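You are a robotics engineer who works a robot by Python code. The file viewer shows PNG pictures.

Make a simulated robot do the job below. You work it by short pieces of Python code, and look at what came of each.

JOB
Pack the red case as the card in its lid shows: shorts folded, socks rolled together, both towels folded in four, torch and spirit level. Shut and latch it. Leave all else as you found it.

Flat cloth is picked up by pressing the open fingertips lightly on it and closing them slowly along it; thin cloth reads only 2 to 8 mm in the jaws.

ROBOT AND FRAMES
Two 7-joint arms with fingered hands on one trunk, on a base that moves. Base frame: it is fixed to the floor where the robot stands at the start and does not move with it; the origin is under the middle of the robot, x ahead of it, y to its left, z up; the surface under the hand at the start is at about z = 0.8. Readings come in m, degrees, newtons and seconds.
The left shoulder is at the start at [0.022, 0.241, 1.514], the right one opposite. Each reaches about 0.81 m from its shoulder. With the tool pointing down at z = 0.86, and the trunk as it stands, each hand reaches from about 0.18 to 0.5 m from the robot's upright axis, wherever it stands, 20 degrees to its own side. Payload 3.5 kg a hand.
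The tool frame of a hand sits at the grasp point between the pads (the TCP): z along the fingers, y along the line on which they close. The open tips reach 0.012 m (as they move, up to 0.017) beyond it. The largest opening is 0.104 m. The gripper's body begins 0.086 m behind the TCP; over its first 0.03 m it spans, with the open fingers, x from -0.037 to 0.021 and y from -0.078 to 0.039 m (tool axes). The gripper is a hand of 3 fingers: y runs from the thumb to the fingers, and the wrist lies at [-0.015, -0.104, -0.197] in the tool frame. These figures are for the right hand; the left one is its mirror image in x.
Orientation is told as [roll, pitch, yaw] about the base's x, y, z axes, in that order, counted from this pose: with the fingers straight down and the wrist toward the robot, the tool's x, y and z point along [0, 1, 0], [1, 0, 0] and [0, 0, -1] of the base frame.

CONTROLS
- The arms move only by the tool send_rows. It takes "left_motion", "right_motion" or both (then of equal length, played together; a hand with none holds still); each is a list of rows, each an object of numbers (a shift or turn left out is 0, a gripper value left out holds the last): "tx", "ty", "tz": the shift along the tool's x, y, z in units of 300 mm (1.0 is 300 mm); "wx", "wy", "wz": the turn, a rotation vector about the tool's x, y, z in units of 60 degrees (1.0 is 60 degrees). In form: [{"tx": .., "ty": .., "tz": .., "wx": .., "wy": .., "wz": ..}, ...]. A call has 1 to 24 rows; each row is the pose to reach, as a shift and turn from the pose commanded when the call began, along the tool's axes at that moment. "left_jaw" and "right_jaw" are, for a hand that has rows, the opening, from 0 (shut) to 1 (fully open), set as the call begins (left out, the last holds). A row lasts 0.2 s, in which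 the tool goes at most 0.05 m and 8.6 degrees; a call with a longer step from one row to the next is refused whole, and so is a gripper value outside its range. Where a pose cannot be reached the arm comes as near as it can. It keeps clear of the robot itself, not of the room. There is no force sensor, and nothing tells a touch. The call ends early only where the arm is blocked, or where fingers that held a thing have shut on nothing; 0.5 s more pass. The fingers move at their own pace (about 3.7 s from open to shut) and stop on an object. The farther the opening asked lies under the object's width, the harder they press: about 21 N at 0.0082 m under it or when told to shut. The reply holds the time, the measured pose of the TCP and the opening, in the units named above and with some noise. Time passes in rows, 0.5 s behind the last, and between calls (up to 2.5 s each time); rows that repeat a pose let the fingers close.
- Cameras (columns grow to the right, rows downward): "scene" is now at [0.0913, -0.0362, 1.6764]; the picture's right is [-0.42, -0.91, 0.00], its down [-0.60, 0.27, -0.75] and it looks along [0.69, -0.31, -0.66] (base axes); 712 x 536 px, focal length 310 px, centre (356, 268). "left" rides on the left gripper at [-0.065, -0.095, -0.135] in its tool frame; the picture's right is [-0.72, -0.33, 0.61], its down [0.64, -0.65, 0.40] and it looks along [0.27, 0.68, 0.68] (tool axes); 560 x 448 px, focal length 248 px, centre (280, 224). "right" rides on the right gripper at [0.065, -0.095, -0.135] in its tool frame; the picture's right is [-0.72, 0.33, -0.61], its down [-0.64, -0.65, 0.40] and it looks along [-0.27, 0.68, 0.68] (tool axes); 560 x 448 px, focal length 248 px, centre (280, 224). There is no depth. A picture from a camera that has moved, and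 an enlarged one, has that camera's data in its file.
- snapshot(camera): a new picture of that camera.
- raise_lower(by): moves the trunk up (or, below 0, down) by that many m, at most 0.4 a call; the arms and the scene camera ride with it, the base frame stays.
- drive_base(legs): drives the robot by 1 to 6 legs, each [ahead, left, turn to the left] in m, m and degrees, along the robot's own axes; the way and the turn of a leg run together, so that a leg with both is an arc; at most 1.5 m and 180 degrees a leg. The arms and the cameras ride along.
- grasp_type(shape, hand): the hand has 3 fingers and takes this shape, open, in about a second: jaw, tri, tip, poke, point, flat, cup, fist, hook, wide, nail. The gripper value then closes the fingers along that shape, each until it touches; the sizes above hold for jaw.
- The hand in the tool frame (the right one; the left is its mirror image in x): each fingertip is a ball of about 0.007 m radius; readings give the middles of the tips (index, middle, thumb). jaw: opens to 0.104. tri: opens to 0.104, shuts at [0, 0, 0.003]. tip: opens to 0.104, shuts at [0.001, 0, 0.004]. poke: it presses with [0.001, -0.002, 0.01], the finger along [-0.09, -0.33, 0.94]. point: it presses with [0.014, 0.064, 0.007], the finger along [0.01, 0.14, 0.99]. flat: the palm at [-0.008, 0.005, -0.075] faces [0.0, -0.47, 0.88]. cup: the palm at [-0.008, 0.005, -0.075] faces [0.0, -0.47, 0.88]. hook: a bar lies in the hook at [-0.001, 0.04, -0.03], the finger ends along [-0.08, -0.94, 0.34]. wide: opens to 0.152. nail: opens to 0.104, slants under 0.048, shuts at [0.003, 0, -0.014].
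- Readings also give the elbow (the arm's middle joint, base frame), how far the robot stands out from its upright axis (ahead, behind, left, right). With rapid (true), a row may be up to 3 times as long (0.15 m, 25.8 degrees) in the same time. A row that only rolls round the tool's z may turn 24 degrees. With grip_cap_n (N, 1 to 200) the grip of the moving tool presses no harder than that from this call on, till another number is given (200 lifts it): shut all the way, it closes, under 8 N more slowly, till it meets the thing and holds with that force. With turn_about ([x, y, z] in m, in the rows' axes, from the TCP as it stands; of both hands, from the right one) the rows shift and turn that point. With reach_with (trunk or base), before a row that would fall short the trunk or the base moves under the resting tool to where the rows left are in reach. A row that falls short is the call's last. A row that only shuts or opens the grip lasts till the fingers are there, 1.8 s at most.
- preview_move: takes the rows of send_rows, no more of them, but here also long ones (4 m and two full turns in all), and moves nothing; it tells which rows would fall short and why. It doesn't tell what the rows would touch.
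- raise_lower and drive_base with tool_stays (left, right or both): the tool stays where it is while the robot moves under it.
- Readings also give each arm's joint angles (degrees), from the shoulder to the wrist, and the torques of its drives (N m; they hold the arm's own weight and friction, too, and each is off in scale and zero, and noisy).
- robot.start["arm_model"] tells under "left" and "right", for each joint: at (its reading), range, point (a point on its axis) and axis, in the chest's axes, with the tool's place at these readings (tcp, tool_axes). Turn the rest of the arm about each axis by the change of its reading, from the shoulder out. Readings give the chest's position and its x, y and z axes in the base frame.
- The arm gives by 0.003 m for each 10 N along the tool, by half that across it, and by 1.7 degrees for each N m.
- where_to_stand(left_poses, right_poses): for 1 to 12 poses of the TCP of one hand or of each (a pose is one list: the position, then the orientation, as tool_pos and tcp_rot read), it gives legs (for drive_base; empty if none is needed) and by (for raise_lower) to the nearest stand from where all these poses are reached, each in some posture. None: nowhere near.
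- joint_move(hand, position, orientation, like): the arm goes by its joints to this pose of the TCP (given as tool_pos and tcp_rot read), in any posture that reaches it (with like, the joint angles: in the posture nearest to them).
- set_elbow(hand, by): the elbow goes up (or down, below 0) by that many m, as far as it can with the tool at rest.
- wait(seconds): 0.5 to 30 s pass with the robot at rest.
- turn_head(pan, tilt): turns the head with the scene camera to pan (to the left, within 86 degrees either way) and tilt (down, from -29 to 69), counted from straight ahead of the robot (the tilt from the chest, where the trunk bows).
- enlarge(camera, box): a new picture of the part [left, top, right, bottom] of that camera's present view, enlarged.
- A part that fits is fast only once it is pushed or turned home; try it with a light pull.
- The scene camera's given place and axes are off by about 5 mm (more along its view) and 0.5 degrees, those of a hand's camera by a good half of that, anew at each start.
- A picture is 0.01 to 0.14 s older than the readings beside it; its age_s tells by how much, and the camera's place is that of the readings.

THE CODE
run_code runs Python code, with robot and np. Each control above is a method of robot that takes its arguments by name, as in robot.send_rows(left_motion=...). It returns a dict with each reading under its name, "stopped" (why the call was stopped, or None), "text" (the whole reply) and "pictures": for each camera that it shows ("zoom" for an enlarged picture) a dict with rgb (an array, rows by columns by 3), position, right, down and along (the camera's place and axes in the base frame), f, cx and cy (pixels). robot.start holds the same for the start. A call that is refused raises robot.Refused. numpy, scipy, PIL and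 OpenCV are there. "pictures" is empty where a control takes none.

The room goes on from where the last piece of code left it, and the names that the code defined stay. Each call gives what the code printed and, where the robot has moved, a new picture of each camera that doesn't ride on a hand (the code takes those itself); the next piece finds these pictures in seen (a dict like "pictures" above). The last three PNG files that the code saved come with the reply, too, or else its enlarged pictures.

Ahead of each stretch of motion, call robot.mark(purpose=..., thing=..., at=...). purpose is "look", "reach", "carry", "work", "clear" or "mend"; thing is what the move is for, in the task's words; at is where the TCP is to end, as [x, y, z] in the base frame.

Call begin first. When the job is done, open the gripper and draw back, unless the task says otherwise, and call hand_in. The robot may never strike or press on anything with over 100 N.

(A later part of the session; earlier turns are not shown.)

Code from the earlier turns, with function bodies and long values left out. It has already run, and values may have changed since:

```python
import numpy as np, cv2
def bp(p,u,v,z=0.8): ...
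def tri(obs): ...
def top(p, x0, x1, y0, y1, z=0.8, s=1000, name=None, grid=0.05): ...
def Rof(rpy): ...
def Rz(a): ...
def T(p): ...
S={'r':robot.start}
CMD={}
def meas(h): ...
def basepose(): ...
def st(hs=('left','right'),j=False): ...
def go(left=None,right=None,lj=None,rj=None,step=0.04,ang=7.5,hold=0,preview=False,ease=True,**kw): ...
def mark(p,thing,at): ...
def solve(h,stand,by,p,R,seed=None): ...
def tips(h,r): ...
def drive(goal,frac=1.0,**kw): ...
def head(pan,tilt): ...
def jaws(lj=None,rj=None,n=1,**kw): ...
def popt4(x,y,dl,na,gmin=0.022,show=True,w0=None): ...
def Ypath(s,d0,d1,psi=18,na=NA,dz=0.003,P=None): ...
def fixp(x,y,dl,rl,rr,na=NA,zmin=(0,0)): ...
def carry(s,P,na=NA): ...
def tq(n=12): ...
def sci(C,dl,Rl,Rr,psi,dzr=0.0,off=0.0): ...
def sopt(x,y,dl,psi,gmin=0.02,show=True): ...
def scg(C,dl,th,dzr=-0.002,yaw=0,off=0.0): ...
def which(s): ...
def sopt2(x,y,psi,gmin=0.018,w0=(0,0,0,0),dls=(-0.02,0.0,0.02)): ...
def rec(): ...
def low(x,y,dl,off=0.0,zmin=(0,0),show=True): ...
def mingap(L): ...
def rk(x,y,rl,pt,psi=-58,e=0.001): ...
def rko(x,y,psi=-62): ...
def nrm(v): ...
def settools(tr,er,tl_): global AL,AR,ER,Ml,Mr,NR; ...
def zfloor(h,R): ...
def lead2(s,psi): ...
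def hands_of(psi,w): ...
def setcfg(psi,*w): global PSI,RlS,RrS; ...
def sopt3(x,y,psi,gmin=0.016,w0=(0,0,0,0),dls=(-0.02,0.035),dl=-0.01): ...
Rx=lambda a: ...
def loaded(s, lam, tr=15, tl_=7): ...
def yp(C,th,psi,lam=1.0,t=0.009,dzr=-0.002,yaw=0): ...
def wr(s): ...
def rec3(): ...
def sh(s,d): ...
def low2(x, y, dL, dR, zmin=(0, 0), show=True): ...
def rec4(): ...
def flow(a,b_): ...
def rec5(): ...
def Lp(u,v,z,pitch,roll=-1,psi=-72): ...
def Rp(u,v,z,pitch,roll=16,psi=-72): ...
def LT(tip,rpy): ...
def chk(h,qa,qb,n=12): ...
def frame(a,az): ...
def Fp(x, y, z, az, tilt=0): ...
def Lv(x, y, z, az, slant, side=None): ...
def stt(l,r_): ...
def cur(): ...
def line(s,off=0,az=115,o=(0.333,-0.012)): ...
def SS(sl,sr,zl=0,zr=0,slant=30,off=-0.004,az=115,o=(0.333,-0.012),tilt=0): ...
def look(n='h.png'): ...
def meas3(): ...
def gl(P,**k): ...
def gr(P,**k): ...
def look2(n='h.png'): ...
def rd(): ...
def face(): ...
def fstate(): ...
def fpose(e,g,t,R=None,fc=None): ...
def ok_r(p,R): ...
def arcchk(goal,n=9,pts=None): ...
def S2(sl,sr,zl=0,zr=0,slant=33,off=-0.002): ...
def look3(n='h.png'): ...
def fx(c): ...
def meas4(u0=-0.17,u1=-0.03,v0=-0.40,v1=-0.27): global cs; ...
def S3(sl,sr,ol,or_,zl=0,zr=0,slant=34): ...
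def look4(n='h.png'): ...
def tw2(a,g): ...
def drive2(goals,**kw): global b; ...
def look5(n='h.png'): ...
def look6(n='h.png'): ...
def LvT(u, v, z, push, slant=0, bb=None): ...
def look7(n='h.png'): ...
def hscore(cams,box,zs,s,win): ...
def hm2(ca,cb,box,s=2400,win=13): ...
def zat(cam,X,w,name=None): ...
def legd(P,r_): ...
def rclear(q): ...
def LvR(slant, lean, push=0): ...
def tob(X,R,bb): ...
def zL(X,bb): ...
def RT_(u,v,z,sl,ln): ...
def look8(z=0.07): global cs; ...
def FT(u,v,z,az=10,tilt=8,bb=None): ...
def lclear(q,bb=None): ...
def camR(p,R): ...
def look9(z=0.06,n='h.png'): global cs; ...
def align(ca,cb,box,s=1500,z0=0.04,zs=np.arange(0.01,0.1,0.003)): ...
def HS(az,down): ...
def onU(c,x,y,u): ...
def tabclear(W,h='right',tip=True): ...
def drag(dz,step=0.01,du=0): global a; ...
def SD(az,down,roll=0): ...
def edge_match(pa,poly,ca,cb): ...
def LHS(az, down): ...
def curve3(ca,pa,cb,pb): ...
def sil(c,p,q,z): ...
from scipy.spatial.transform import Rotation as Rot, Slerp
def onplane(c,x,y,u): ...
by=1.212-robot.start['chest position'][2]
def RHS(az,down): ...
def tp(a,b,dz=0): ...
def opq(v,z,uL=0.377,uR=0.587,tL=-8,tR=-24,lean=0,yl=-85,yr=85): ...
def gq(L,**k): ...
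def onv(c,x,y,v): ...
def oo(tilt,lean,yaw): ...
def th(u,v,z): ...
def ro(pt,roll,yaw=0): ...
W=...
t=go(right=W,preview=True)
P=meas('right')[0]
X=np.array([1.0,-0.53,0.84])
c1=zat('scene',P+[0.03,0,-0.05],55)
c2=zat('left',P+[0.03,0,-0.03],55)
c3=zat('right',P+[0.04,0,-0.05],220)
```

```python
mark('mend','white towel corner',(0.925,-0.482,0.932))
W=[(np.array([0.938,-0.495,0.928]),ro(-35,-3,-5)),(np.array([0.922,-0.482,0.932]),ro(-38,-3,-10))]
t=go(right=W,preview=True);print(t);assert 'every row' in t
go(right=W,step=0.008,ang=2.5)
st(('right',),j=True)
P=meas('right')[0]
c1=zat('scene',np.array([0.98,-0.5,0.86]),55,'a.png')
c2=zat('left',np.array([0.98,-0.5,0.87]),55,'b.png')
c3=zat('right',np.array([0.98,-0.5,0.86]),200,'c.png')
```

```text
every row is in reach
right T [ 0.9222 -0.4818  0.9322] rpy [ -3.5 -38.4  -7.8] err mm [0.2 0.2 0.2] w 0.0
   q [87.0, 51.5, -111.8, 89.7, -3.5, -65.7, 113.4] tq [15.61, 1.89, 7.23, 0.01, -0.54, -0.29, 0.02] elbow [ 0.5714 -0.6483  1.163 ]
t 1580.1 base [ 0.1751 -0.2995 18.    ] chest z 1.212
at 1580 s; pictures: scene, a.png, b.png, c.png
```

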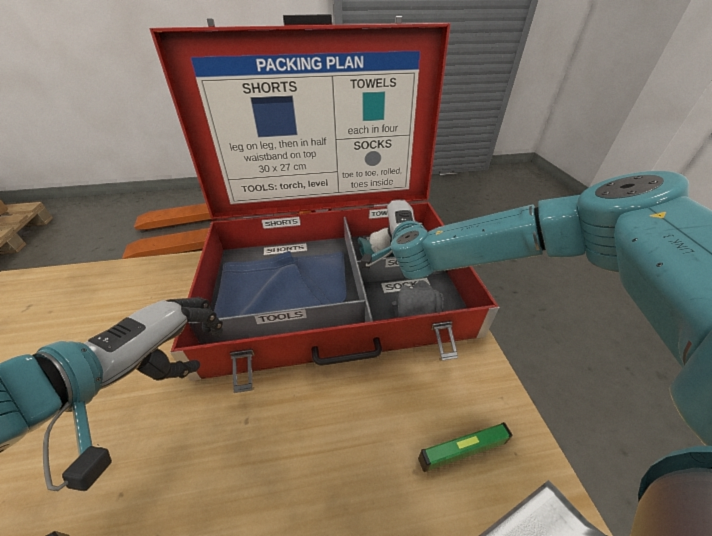

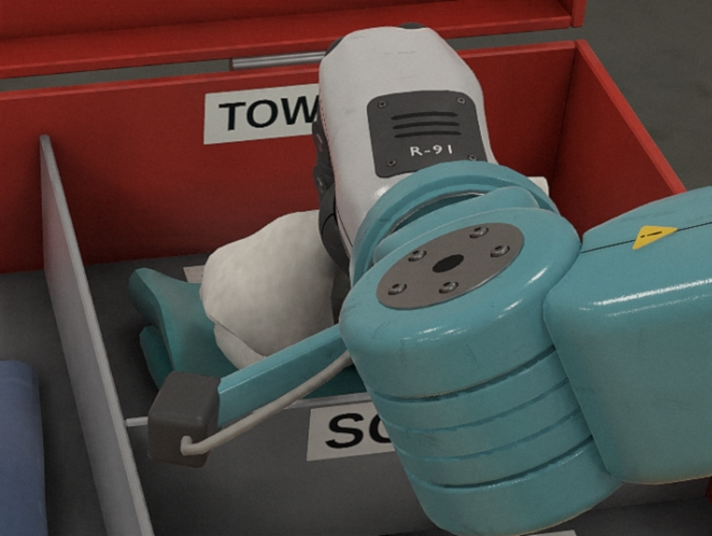

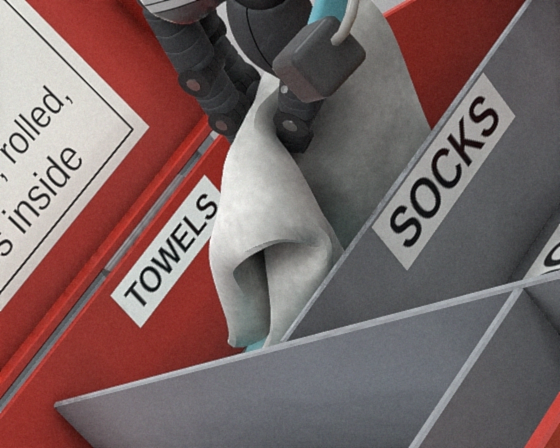

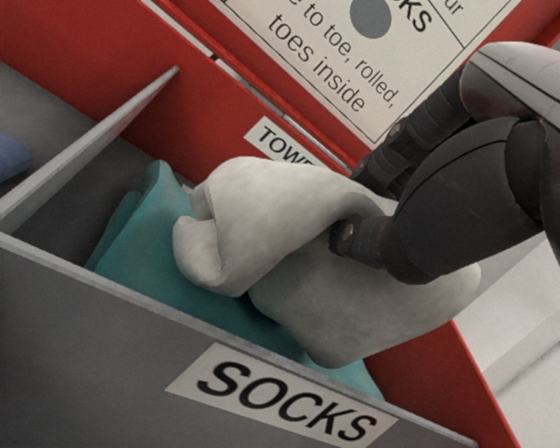

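```python
print(S['r']['right_fingertips'])
for z in (0.83,0.84,0.85,0.86): print(z,bp(c3,345,366,z),bp(c3,300,345,z),bp(c3,255,300,z))
c3b=zat('right',np.array([0.95,-0.53,0.85]),90,'c.png')
c2b=zat('left',np.array([0.95,-0.52,0.90]),40,'b.png')
c1b=zat('scene',np.array([0.96,-0.46,0.86]),30,'a.png')
```

```text
[[0.0096, 0.0036, 0.004], [-0.0102, 0.006, 0.0063], [-0.0002, -0.0163, 0.0025]]
0.83 [ 0.9448 -0.5844  0.83  ] [ 0.9442 -0.5427  0.83  ] [ 0.9605 -0.5058  0.83  ]
0.84 [ 0.9338 -0.5712  0.84  ] [ 0.9333 -0.5324  0.84  ] [ 0.9485 -0.4981  0.84  ]
0.85 [ 0.9229 -0.558   0.85  ] [ 0.9224 -0.5221  0.85  ] [ 0.9365 -0.4903  0.85  ]
0.86 [ 0.912  -0.5448  0.86  ] [ 0.9115 -0.5118  0.86  ] [ 0.9244 -0.4826  0.86  ]
at 1581 s; pictures: c.png, b.png, a.png
```

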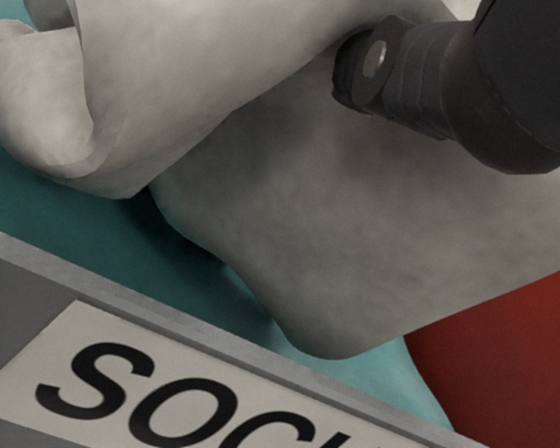

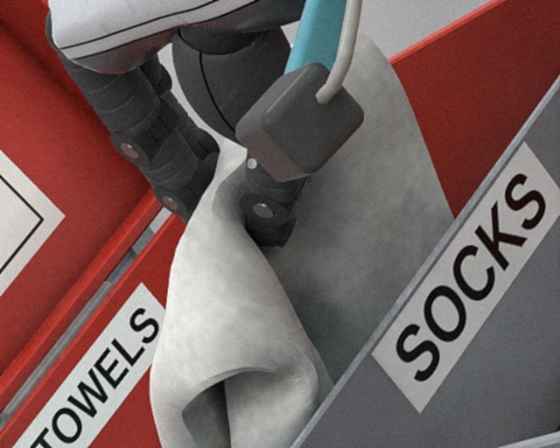

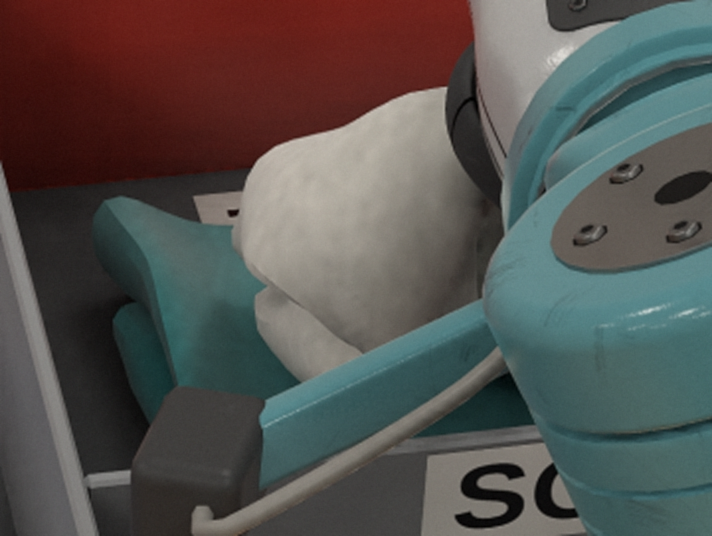

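```python
mark('carry','white towel',(0.893,-0.50,0.909))
W=[(np.array([0.906,-0.489,0.922]),ro(-40,2,-11)),(np.array([0.893,-0.499,0.910]),ro(-42,7,-12))]
t=go(right=W,preview=True);print(t);assert 'every row' in t
go(right=W,step=0.007,ang=2.5)
st(('right',),j=True)
P=meas('right')[0]
c1=zat('scene',np.array([0.95,-0.5,0.86]),55,'a.png')
c2=zat('left',np.array([0.93,-0.5,0.88]),55,'b.png')
c3=zat('right',np.array([0.93,-0.5,0.87]),200,'c.png')
```

```text
every row is in reach
right T [ 0.8929 -0.4986  0.9103] rpy [  8.9 -40.2 -17.8] err mm [-0.1  0.4  0.3] w 0.0
   q [80.2, 56.2, -109.9, 94.9, -12.6, -69.2, 127.3] tq [14.66, 3.56, 7.25, 0.93, -0.45, -0.35, 0.03] elbow [ 0.5532 -0.6721  1.145 ]
t 1582.9 base [ 0.1751 -0.2995 18.    ] chest z 1.212
at 1583 s; pictures: scene, a.png, b.png, c.png
```

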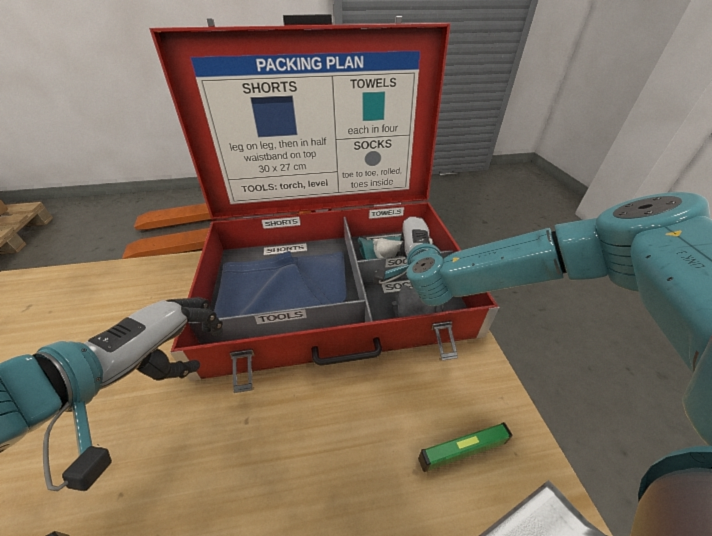

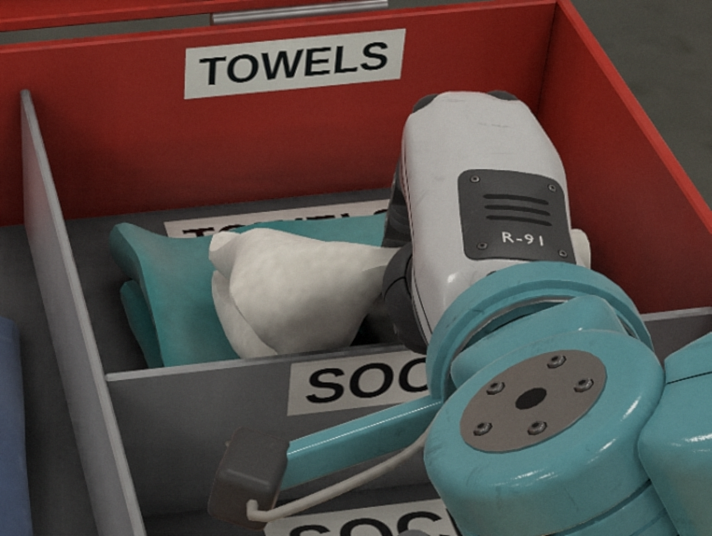

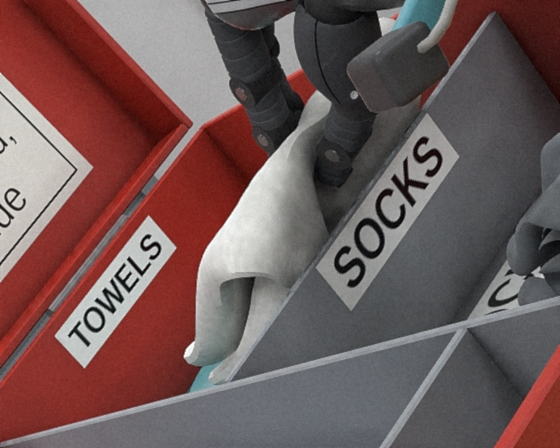

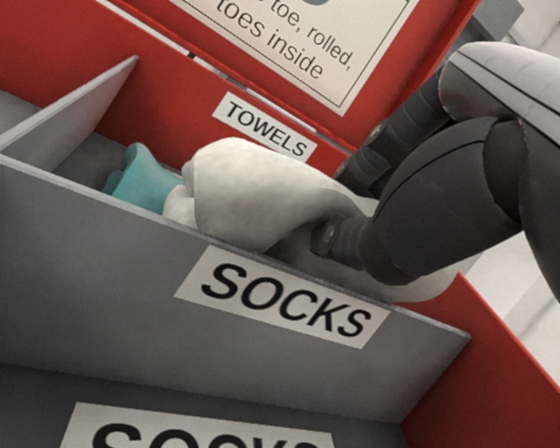

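```python
p,R=CMD['right']
mark('clear','white towel',(0.88,-0.49,0.98))
go(right=[(p+R[:,1]*0.010,R)],rj=0.03,step=0.002,ease=False)
go(right=[(p+R[:,1]*0.012-R[:,2]*0.028,R),(np.array([0.86,-0.50,0.975]),ro(-30,0,-8)),(np.array([0.89,-0.50,1.02]),ro(-15,0,0))],step=0.018)
st(('right',),j=True)
c1=zat('scene',np.array([0.95,-0.5,0.86]),50,'a.png')
c2=zat('left',np.array([0.93,-0.5,0.88]),50,'b.png')
c3=zat('right',np.array([0.94,-0.5,0.85]),140,'c.png')
```

```text
right T [ 0.8901 -0.4999  1.0211] rpy [  0.2 -15.1  -0. ] err mm [0.1 0.1 1.1] w 0.0302
   q [107.6, 64.8, -108.5, 96.7, 44.7, -52.2, 70.2] tq [13.55, -1.56, 8.77, -0.12, -0.39, 0.13, 0.06] elbow [ 0.5363 -0.7044  1.228 ]
t 1586.3 base [ 0.1751 -0.2996 18.    ] chest z 1.2114
at 1586 s; pictures: scene, a.png, b.png, c.png
```

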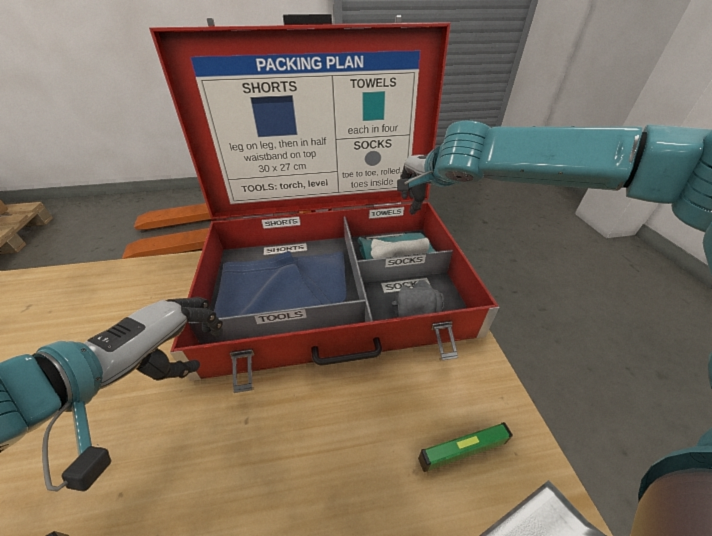

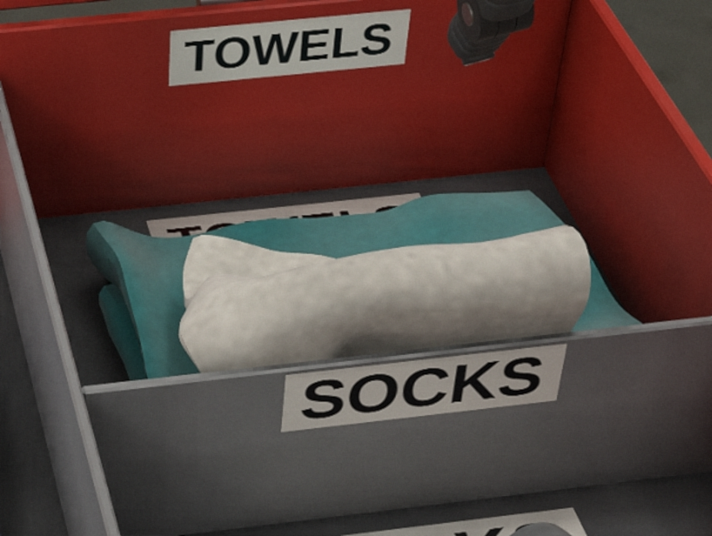

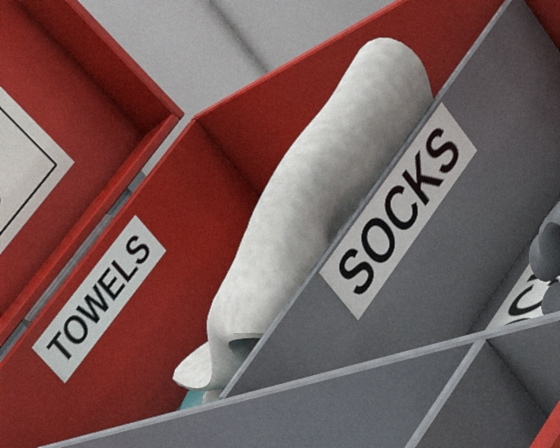

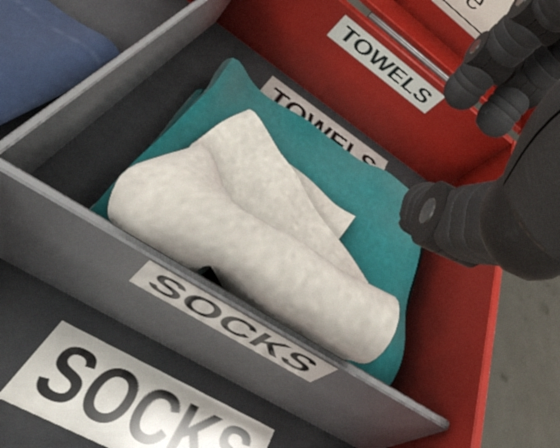

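```python
X=np.array([0.94,-0.51,0.85])
c1=zat('scene',X,42,'a.png')
c3=zat('right',X,110,'c.png')
```

```text
at 1586 s; pictures: a.png, c.png
```

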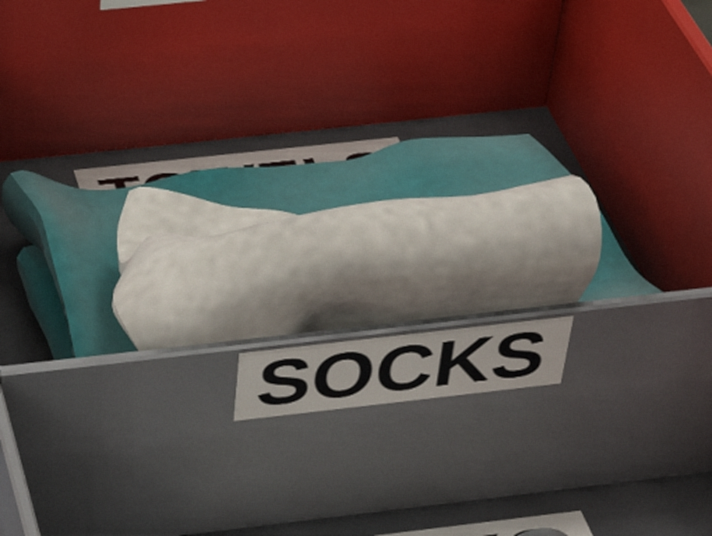

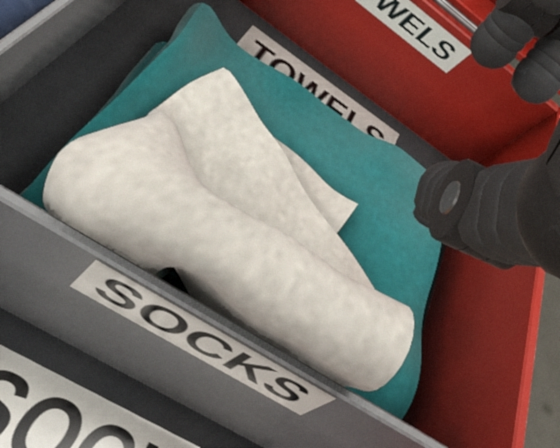

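```python
for nme,obs in [('teal far L',[(c1,15,172),(c3,200,4)]),('white far L',[(c1,130,187),(c3,226,68)]),('white crease R',[(c1,578,177),(c3,410,312)]),('white crease L',[(c1,113,300),(c3,45,180)])]:
    X,er=tri(obs);print(nme,np.round(X,4),[np.round(x) for x in er])
for nme,p,z in [('inner corner',(357,204),0.835),('top edge',(330,222),0.84),('top edge2',(372,290),0.84),('teal far',(390,143),0.828),('teal far2',(290,75),0.828),('teal R',(440,270),0.825),('teal near R',(405,410),0.82),('valley',(205,185),0.845)]:
    print(nme,bp(c3,*p,z))
print(bp(c1,529,135,0.828))
top(c3,0.86,1.09,-0.64,-0.37,z=0.838,s=2400,name='b.png')
```

```text
teal far L [ 1.0289 -0.4142  0.8359] [array([-1., -1.]), array([0., 1.])]
white far L [ 0.9909 -0.4459  0.8534] [array([-0., -0.]), array([0., 0.])]
white crease R [ 0.9061 -0.5592  0.9052] [array([-4.,  2.]), array([3., 1.])]
white crease L [ 0.8856 -0.4216  0.8924] [array([12.,  5.]), array([ -5., -11.])]
inner corner [ 0.9839 -0.5452  0.835 ]
top edge [ 0.9627 -0.534   0.84  ]
top edge2 [ 0.945  -0.5692  0.84  ]
teal far [ 1.0384 -0.5512  0.828 ]
teal far2 [ 1.0343 -0.4767  0.828 ]
teal R [ 0.9871 -0.6125  0.825 ]
teal near R [ 0.9151 -0.6179  0.82  ]
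valley [ 0.9398 -0.472   0.845 ]
[ 1.0312 -0.5972  0.828 ]
at 1586 s; pictures: b.png
```

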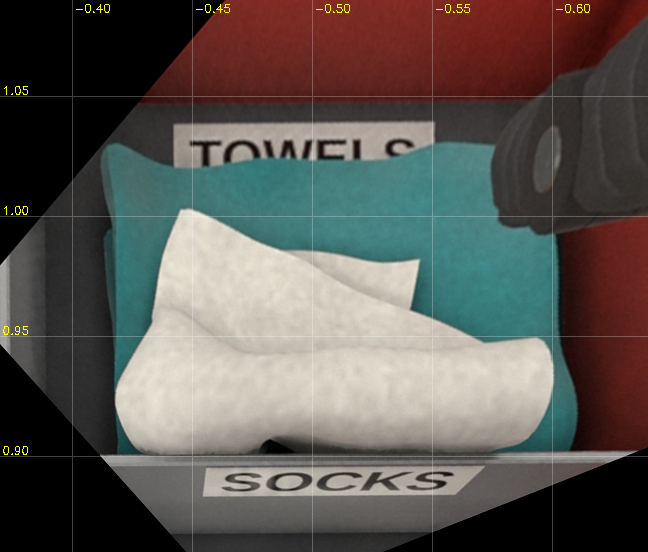

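```python
mark('mend','white towel',(0.922,-0.545,0.888))
O=[0,0,0]
W=[(np.array([0.893,-0.535,0.95]),[0,-5,0]),(np.array([0.897,-0.545,0.915]),O),(np.array([0.900,-0.545,0.899]),O)]
t=go(right=W+[(np.array([0.925,-0.545,0.888]),O)],preview=True);print(t);assert 'every row' in t
go(right=W[:2],rj=0.05,step=0.02)
st(('right',));print(tips('right',S['r']))
X=np.array([0.905,-0.54,0.89])
c1=zat('scene',X,30,'a.png');c2=zat('left',X,30,'b.png');c3=zat('right',X,110,'c.png')
```

```text
every row is in reach
right T [ 0.8975 -0.5439  0.9149] rpy [ 0.3 -0.3  0.2] err mm [ 0.5  1.1 -0.1] w 0.0483
t 1588.1 base [ 0.1751 -0.2995 18.    ] chest z 1.2123
[[ 0.9296 -0.5377  0.9118]
 [ 0.9289 -0.5557  0.9103]
 [ 0.8652 -0.5443  0.9116]]
at 1588 s; pictures: scene, a.png, b.png, c.png
```

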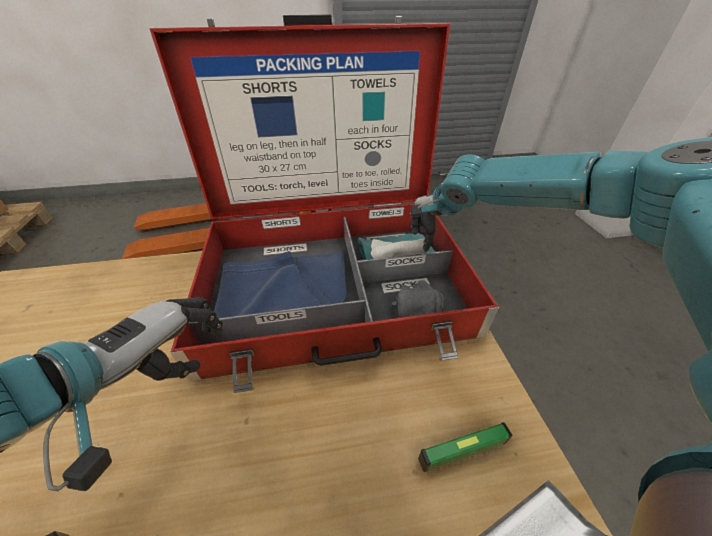

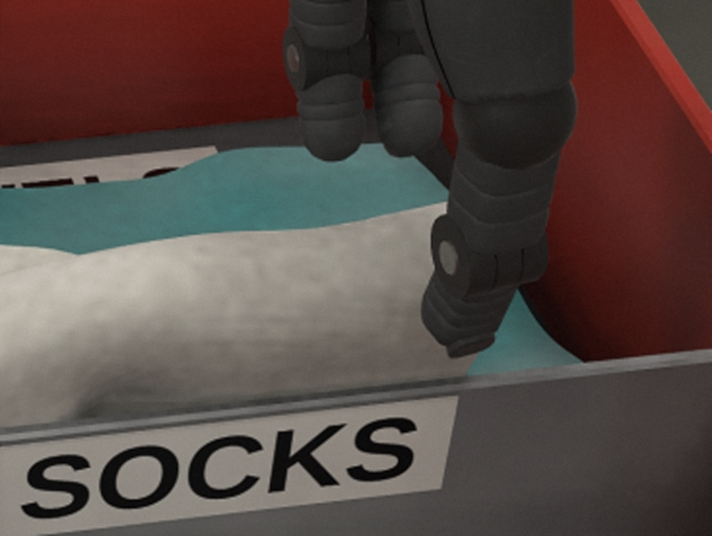

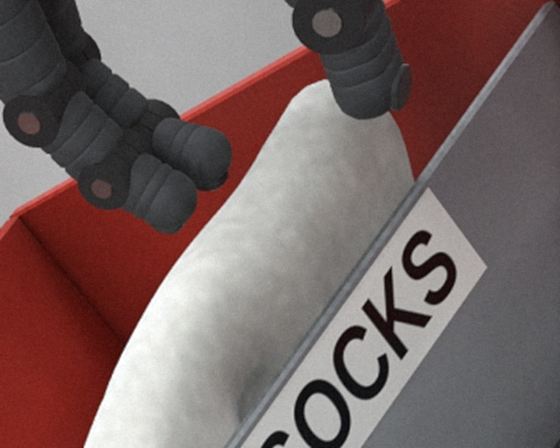

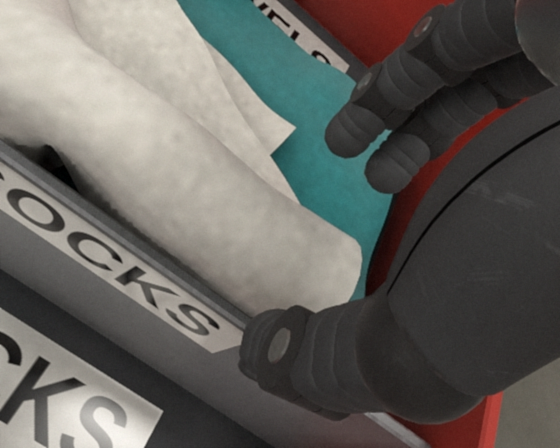

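```python
def silv(c,p,q,v):
    # plane through camera and image line p-q, cut at v
    o=T(c['position']) if False else None
    a0=bp(c,*p,0.8);a1=bp(c,*p,1.0);b0=bp(c,*q,0.8)
    n=np.cross(a1-a0,b0-a0);n/=np.linalg.norm(n)
    d=n@a0-n[1]*v
    m=np.array([n[0],n[2]]);k=np.linalg.norm(m);return m/k,d/k
for v in (-0.53,-0.55):
    Ls=[silv(c1,(200,234),(420,209),v),silv(c2,(180,262),(285,112),v),silv(c3,(200,143),(340,228),v),silv(c3,(100,203),(220,292),v)]
    cen=np.array([0.9,0.88]);A=[];b=[]
    for m,d in Ls:
        s=np.sign(d-m@cen);A.append([m[0],m[1],s]);b.append(d)
    x,res,_,_=np.linalg.lstsq(np.array(A),np.array(b),rcond=None);print(v,x,res,[(np.round(m,2),round(d-m@cen,4)) for m,d in Ls])
print(tri([(c2,322,80),(c3,358,245)]))
```

```text
-0.53 [0.8911 0.8974 0.0149] [0.] [(array([0.62, 0.78]), np.float64(0.0233)), (array([0.37, 0.93]), np.float64(0.0276)), (array([0.84, 0.54]), np.float64(0.0167)), (array([0.91, 0.42]), np.float64(-0.0158))]
-0.55 [0.8934 0.8952 0.0163] [0.] [(array([0.62, 0.78]), np.float64(0.0235)), (array([0.37, 0.93]), np.float64(0.0283)), (array([0.84, 0.54]), np.float64(0.0193)), (array([0.91, 0.42]), np.float64(-0.0159))]
(array([ 0.8947, -0.5572,  0.9131]), [array([-26.3,  15.3]), array([ 2.5, 25.8])])
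at 1588 s; pictures: none, as the robot has not moved
```

```python
go(right=[(np.array([0.896,-0.543,0.8975]),O)],step=0.008)
jaws(rj=0.0,n=1,grip_cap_n=22)
st(('right',));print(S['r']['right_fingertips'])
W=[(np.array([0.905,-0.535,0.95]),[0,-4,0]),(np.array([0.92,-0.515,1.05]),[0,-14,0]),(np.array([0.92,-0.50,1.12]),[0,-25,0])]
t=go(right=W,preview=True);print(t);assert 'every row' in t
go(right=W,step=0.018)
st(('right',),j=True)
X=np.array([0.93,-0.50,0.97])
c1=zat('scene',X,90,'a.png');c2=zat('left',X,110,'b.png')
```

```text
right T [ 0.8966 -0.5425  0.8979] rpy [ 0.2 -0.4  0.2] err mm [0.6 0.5 0.4] w 0.0
t 1591.8 base [ 0.1751 -0.2995 18.    ] chest z 1.2123
[[0.0046, 0.0064, 0.0045], [-0.0091, 0.0031, 0.0048], [-0.0001, -0.0119, 0.0038]]
every row is in reach
right T [ 0.9196 -0.5003  1.1208] rpy [  0.1 -24.9  -0.2] err mm [-0.4 -0.3  0.8] w 0.0
   q [115.6, 64.0, -106.3, 95.0, 43.6, -53.7, 67.3] tq [14.79, -4.78, 9.24, -1.02, -0.34, 0.27, 0.01] elbow [ 0.5336 -0.7028  1.253 ]
t 1595.1 base [ 0.1751 -0.2995 18.    ] chest z 1.2127
at 1595 s; pictures: scene, a.png, b.png
```

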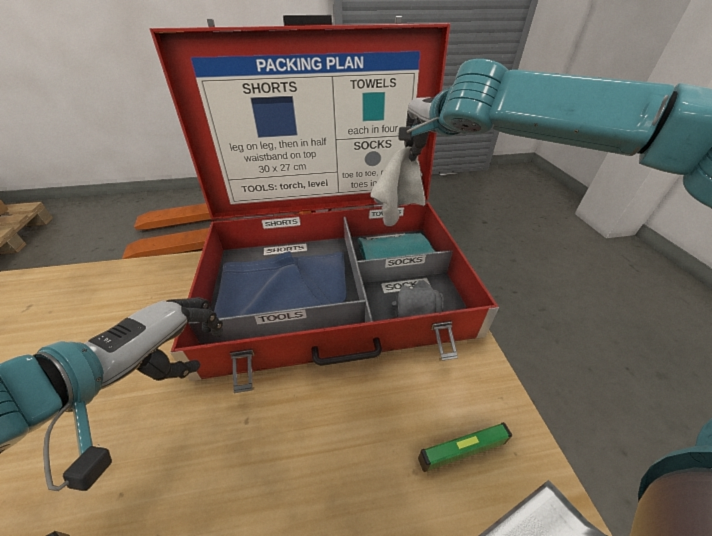

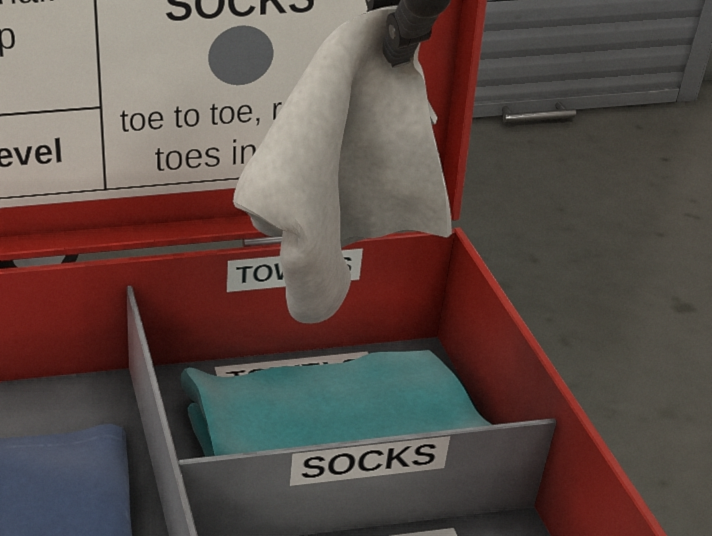

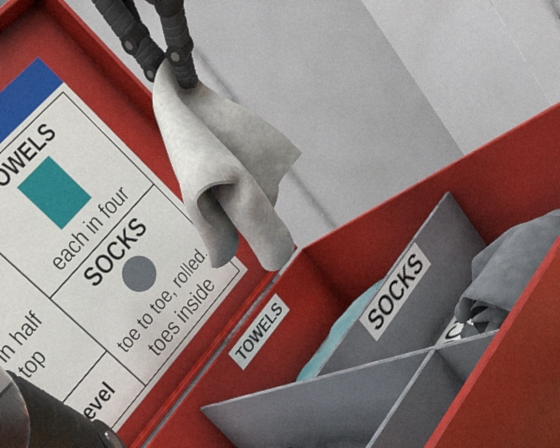

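```python
mark('mend','white towel',(0.53,-0.32,1.14))
W=[(np.array([0.89,-0.38,1.14]),[0,-25,8]),(np.array([0.85,-0.24,1.15]),[0,-25,14])]
t=go(right=W,preview=True);print(t);assert 'every row' in t
go(right=W,step=0.025)
stand4=(-0.15,-0.22,3)
drive(stand4)
head(-7,42)
st(j=True)
P=meas('right')[0]
X=P+[0,0.02,-0.09]
c1=zat('scene',X,90,'a.png');c2=zat('left',X,110,'b.png');c3=zat('right',X,200,'c.png')
```

```text
every row is in reach
left T [ 0.3205 -0.1568  0.9906] rpy [  0.3 -24.9 -47.8] err mm [0. 0. 0.] w 0.0357
right T [ 0.5236 -0.3369  1.1511] rpy [  0.1 -24.9  -1.2] err mm [0. 0. 0.] w 0.0
t 1600.7 base [-0.1415 -0.2127  3.2   ] chest z 1.2108
left T [ 0.3205 -0.1568  0.9903] rpy [  0.3 -24.9 -47.8] err mm [ 0.   0.  -0.3] w 0.0357
   q [71.6, 47.3, -78.5, 125.8, 35.4, -40.4, 41.7] tq [9.94, 1.47, 5.52, 1.81, -0.26, 0.64, 0.03] elbow [0.1054 0.2427 1.116 ]
right T [ 0.5236 -0.3369  1.1507] rpy [  0.1 -24.8  -1.2] err mm [ 0.   0.  -0.4] w 0.0
   q [115.9, 34.3, -101.4, 96.1, 45.3, -66.1, 79.1] tq [17.94, -1.12, 8.35, -1.54, -0.54, 0.13, 0.06] elbow [ 0.1937 -0.5834  1.289 ]
t 1602.0 base [-0.1418 -0.2126  3.2   ] chest z 1.2108
at 1602 s; pictures: scene, a.png, b.png, c.png
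```

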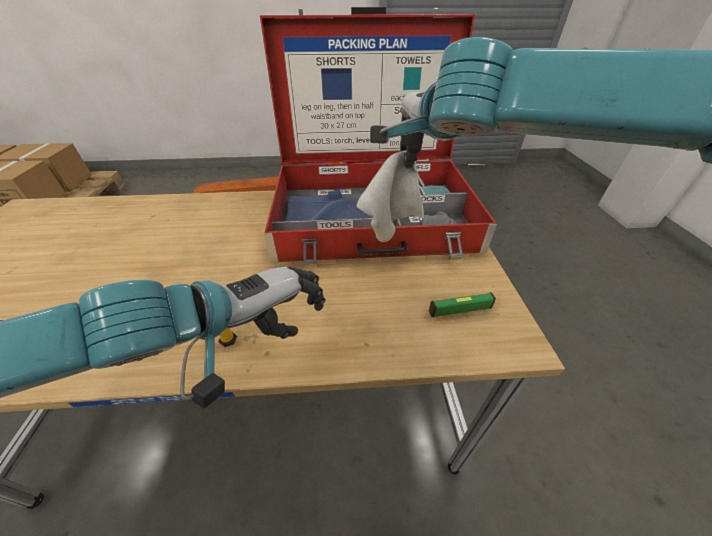

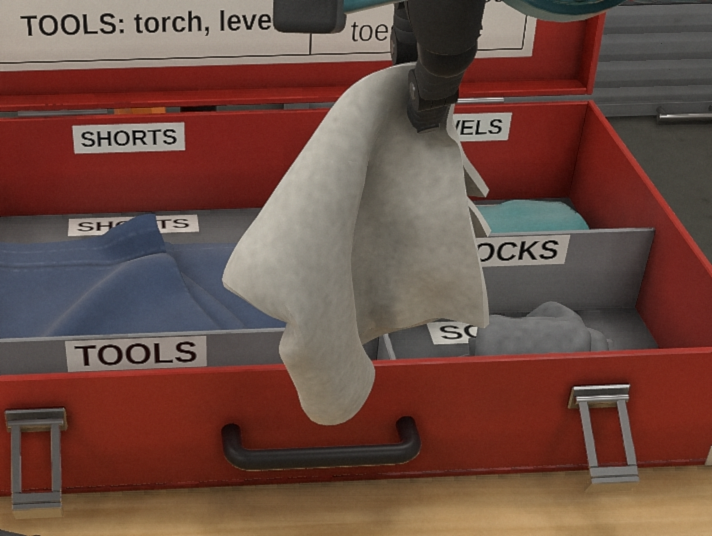

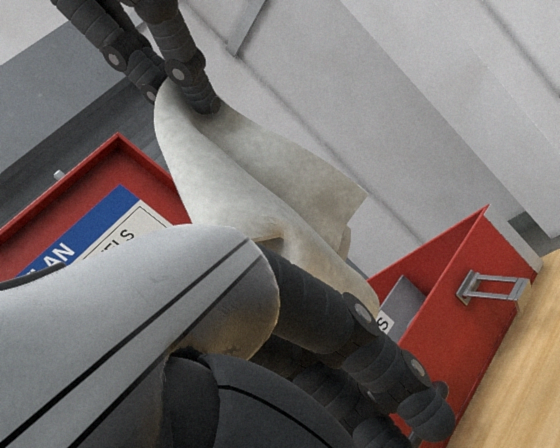

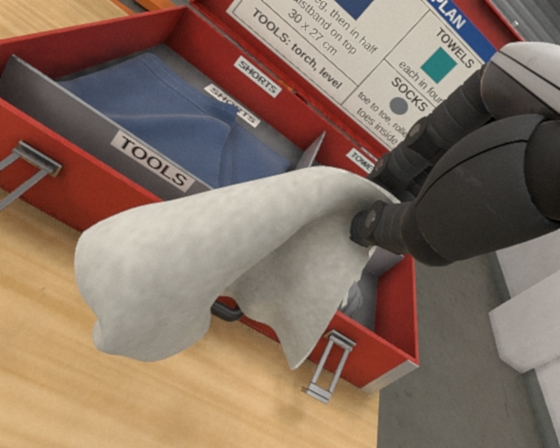

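```python
for nme,obs in [('corner',[(c1,487,326),(c2,368,194),(c3,293,370)]),('apex',[(c1,223,283),(c3,80,243)]),('tube end',[(c1,335,425),(c3,150,360)])]:
    X,er=tri(obs);print(nme,np.round(X,4),np.round(X-P,4),[np.round(x) for x in er])
print('hem');o=curve3(c1,[(483,280),(474,230),(466,180),(455,140)],c2,[(368,194),(335,170),(290,143),(250,118),(222,102)])
print('low');o=curve3(c1,[(460,320),(420,326),(385,336)],c3,[(293,368),(280,338),(262,323),(243,315),(232,298),(218,297)])
```

```text
corner [ 0.5155 -0.3792  1.0315] [-0.0081 -0.0423 -0.1192] [array([-3.,  1.]), array([ 2., -1.]), array([ 2., -2.])]
apex [ 0.4908 -0.2507  1.0751] [-0.0328  0.0862 -0.0756] [array([2., 1.]), array([-1., -2.])]
tube end [ 0.5158 -0.3118  0.9743] [-0.0078  0.025  -0.1764] [array([ 4., -0.]), array([-3., -2.])]
hem
(483, 280) [ 0.5209 -0.3767  1.0543] [340. 173.] 0.0
(474, 230) [ 0.5216 -0.3688  1.0807] [304. 151.] 0.0
(466, 180) [ 0.5231 -0.3621  1.1051] [268. 129.] 0.2
(455, 140) [ 0.5216 -0.3541  1.125 ] [237. 111.] 0.2
low
(460, 320) [ 0.524  -0.3694  1.0302] [284. 348.] 0.2
(420, 326) [ 0.5391 -0.3537  1.0177] [261. 322.] 0.0
(385, 336) [ 0.5492 -0.3384  1.0056] [237. 306.] 0.1
at 1602 s; pictures: none, as the robot has not moved
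```

```python
for p,o in [((0.46,-0.36,1.16),[0,-15,-70]),((0.46,-0.36,1.16),[0,-15,-85])]:
    print(solve('right',basepose(),by,np.array(p),o,seed=S['r']['right_joint angles']))
    print(go(right=[(np.array([0.49,-0.35,1.16]),[0,-20,-35]),(np.array(p),o)],preview=True))
    Rr=Rof(o);d=Rz(o[2]+1.2)@np.array([-0.008-0.018,-0.042,-0.10])
    az=48+o[2]
    print(np.array(p)+d,az,solve('left',basepose(),by,np.array(p)+d,LHS(az-8,5),seed=[40,17,-34,78,83,-27,32]))
```

```text
(array([ 123.5593,    4.7266, -114.6845,   62.7515,   78.7128, -112.    ,  116.6605]), np.float64(0.525307249575652))
every row is in reach
[ 0.4114 -0.3509  1.06  ] -22 (array([ 44.7698, -20.    , -67.099 ,  77.0731, -53.8511, -81.075 , 158.0289]), np.float64(0.4900814614699663))
(array([ 124.03  ,   -8.2406, -133.9175,   40.8777,   98.074 , -112.    ,  116.3729]), np.float64(0.56380326023564))
every row is in reach
[ 0.4154 -0.3387  1.06  ] -37 (array([ 29.8055, -16.7977, -49.9462,  90.9946, -52.1471, -53.3797, 137.2886]), np.float64(0.4483124053530238))
at 1603 s; pictures: scene
```

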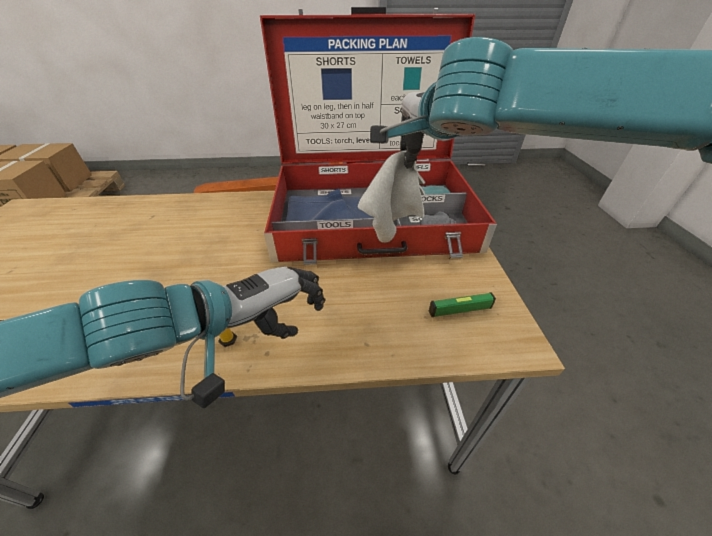

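```python
WR=[(np.array([0.49,-0.335,1.16]),[0,-23,-38]),(np.array([0.46,-0.325,1.165]),[0,-22,-76])]
Rl0=CMD['left'][1];Rl1=LHS(-36,8)
WL=[(np.array([0.33,-0.20,1.02]),Slerp([0,1],Rot.from_matrix([Rl0,Rl1]))(0.5).as_matrix()),(np.array([0.35,-0.27,1.06]),Rl1)]
t=go(left=WL,right=WR,preview=True);print(t);assert 'every row' in t
mark('mend','white towel corner',(0.42,-0.325,1.065))
go(left=WL,right=WR,lj=0.04,step=0.025,ang=5)
st(j=True)
X=np.array([0.43,-0.325,1.07])
c1=zat('scene',X,75,'a.png');c2=zat('left',X,130,'b.png')
```

```text
every row is in reach
left T [ 0.3496 -0.2696  1.06  ] rpy [-82.1   0.2  54. ] err mm [-0.4  0.4  0. ] w 0.0399
   q [25.6, -6.4, -59.4, 112.1, -54.7, -75.4, 135.5] tq [7.04, -6.27, 0.9, 4.41, -0.68, 0.53, -0.02] elbow [ 0.021  -0.0217  0.931 ]
right T [ 0.4599 -0.3246  1.1649] rpy [  0.2 -21.8 -76.2] err mm [-0.1  0.4 -0.1] w 0.0
   q [121.4, -10.6, -122.3, 43.8, 81.2, -115.6, 114.2] tq [18.52, 3.25, 2.81, -3.35, -0.61, -0.31, 0.06] elbow [ 0.2017 -0.3573  1.3149]
t 1608.4 base [-0.1418 -0.2126  3.2   ] chest z 1.2107
at 1609 s; pictures: scene, a.png, b.png
```

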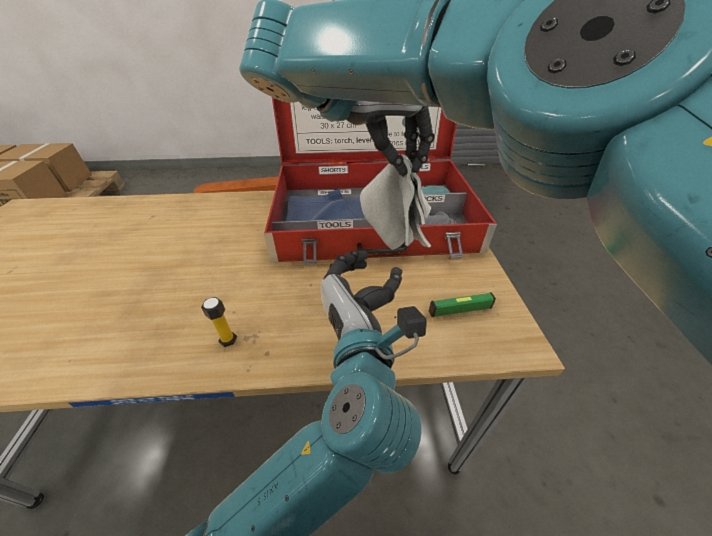

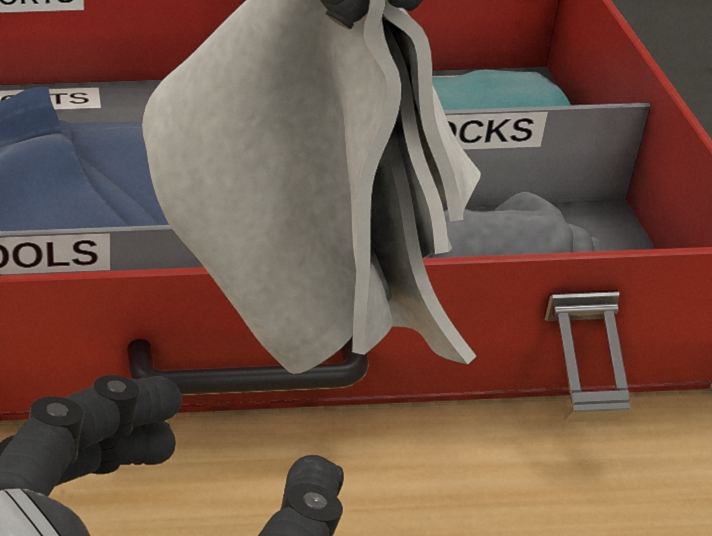

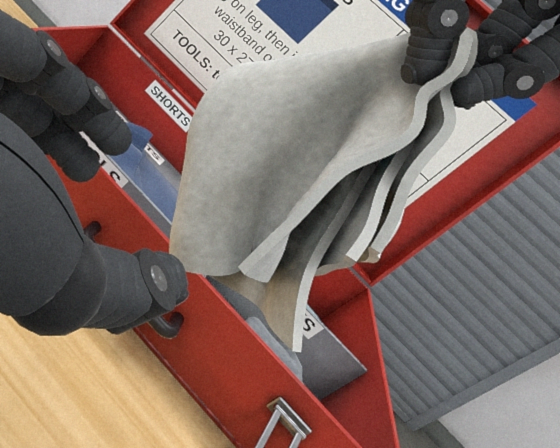

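```python
P=meas('right')[0]
X=np.array([0.44,-0.335,1.10])
c1=zat('scene',X,60,'a.png');c2=zat('left',X,110,'b.png')
c3=zat('right',np.array([0.47,-0.32,1.08]),200,'c.png')
```

```text
at 1609 s; pictures: a.png, b.png, c.png
```

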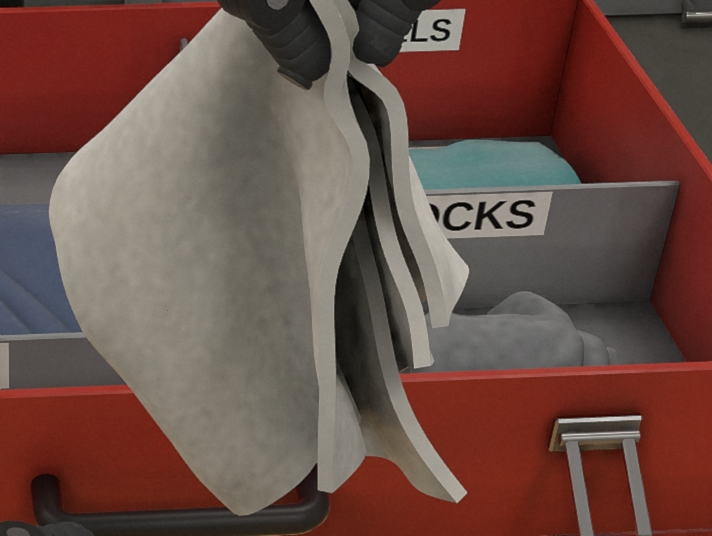

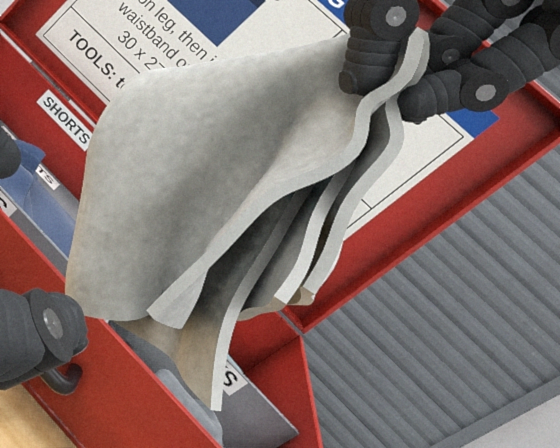

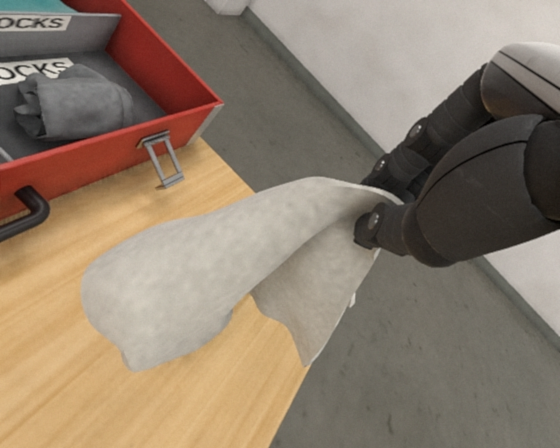

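```python
C={}
for nme,obs in [('near outer',[(c1,325,491),(c2,151,314),(c3,307,366)]),('near inner',[(c1,462,498),(c2,216,410)]),('far inner',[(c1,422,366),(c2,280,300)]),('far outer',[(c1,440,326),(c2,308,290)]),('outer crease',[(c1,335,0),(c2,420,32)])]:
    X,er=tri(obs);C[nme]=X;print(nme,np.round(X,4),np.round(X-P,4),round(np.linalg.norm(X-P),3),[np.round(x) for x in er])
print('near inner hem');o=curve3(c1,[(430,455),(400,400),(385,340),(372,270),(362,225)],c2,[(216,410),(219,370),(226,325),(245,283),(275,238),(305,195),(320,180)])
print('far inner hem');o=curve3(c1,[(412,310),(395,255),(380,200),(372,140),(362,95)],c2,[(280,300),(302,268),(320,215),(340,178),(362,150),(378,115)])
print('near outer hem');o=curve3(c1,[(325,420),(325,340),(330,270),(355,190),(348,120),(335,80)],c2,[(151,314),(185,275),(220,240),(260,200),(300,180),(340,163),(362,135),(368,105),(395,85)])
```

```text
near outer [ 0.4106 -0.3252  1.0493] [-0.0493 -0.0006 -0.1156] 0.126 [array([-1., -2.]), array([0., 2.]), array([-0.,  1.])]
near inner [ 0.416  -0.366   1.0401] [-0.0439 -0.0414 -0.1248] 0.139 [array([-2., -1.]), array([1., 2.])]
far inner [ 0.4158 -0.3481  1.0855] [-0.0441 -0.0235 -0.0794] 0.094 [array([-1., -0.]), array([1., 1.])]
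far outer [ 0.4232 -0.3533  1.093 ] [-0.0367 -0.0287 -0.0719] 0.086 [array([-2., -0.]), array([1., 1.])]
outer crease [ 0.4383 -0.3162  1.1766] [-0.0216  0.0084  0.0117] 0.026 [array([-11.,   1.]), array([8., 5.])]
near inner hem
(430, 455) [ 0.4262 -0.3586  1.0478] [219. 370.] 0.3
(400, 400) [ 0.4391 -0.3513  1.058 ] [227. 324.] 0.1
(385, 340) [ 0.4539 -0.3486  1.0687] [243. 288.] 0.0
(372, 270) [ 0.4614 -0.344   1.0874] [271. 245.] 0.1
(362, 225) [ 0.4586 -0.3386  1.1035] [293. 212.] 0.0
far inner hem
(412, 310) [ 0.4244 -0.346   1.0974] [303. 266.] 0.3
(395, 255) [ 0.4363 -0.3426  1.1071] [315. 231.] 0.1
(380, 200) [ 0.4459 -0.3391  1.1182] [330. 197.] 0.1
(372, 140) [ 0.4579 -0.338   1.1294] [348. 167.] 0.0
(362, 95) [ 0.4586 -0.3338  1.142 ] [368. 137.] 0.0
near outer hem
(325, 420) [ 0.4851 -0.3425  1.0185] [151. 314.] 0.0
(325, 340) [ 0.5614 -0.3588  0.998 ] [163. 300.] 0.0
(330, 270) [ 0.7646 -0.4091  0.9025] [152. 313.] 0.0
(355, 190) [ 0.4251 -0.3265  1.1329] [345. 156.] 0.0
(348, 120) [ 0.4428 -0.327   1.1431] [363. 128.] 0.0
(335, 80) [ 0.4401 -0.3217  1.1553] [383.  94.] 0.0
at 1609 s; pictures: none, as the robot has not moved
```

```python
RL=LHS(-33,10);yv=RL[:,1];zv=RL[:,2]
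Tt=np.array([0.4245,-0.342,1.0635])
P1=Tt+0.0235*yv-0.003*zv
W=[(P1-0.055*zv,RL),(P1-0.028*zv,RL)]
t=go(left=W+[(P1,RL),(P1-0.014*yv,RL)],preview=True);print(t);assert 'every row' in t
go(left=W,lj=0.032,step=0.012)
st(('left',),j=True);print(tips('left',S['r']))
X=np.array([0.415,-0.335,1.06])
c1=zat('scene',X,45,'a.png');c2=zat('left',X,90,'b.png')
```

```text
every row is in reach
left T [ 0.4119 -0.3054  1.0684] rpy [-79.9  -0.1  57.1] err mm [ 0.2  0.3 -0.5] w 0.0302
   q [45.2, -10.5, -64.4, 93.5, -44.4, -83.5, 146.0] tq [9.55, -6.58, 2.81, 4.53, -0.72, 0.38, -0.09] elbow [ 0.1029 -0.0407  0.986 ]
t 1610.6 base [-0.1418 -0.2126  3.2   ] chest z 1.2108
[[ 0.4287 -0.2891  1.0736]
 [ 0.4265 -0.2862  1.0562]
 [ 0.4015 -0.3271  1.0681]]
at 1611 s; pictures: scene, a.png, b.png
```

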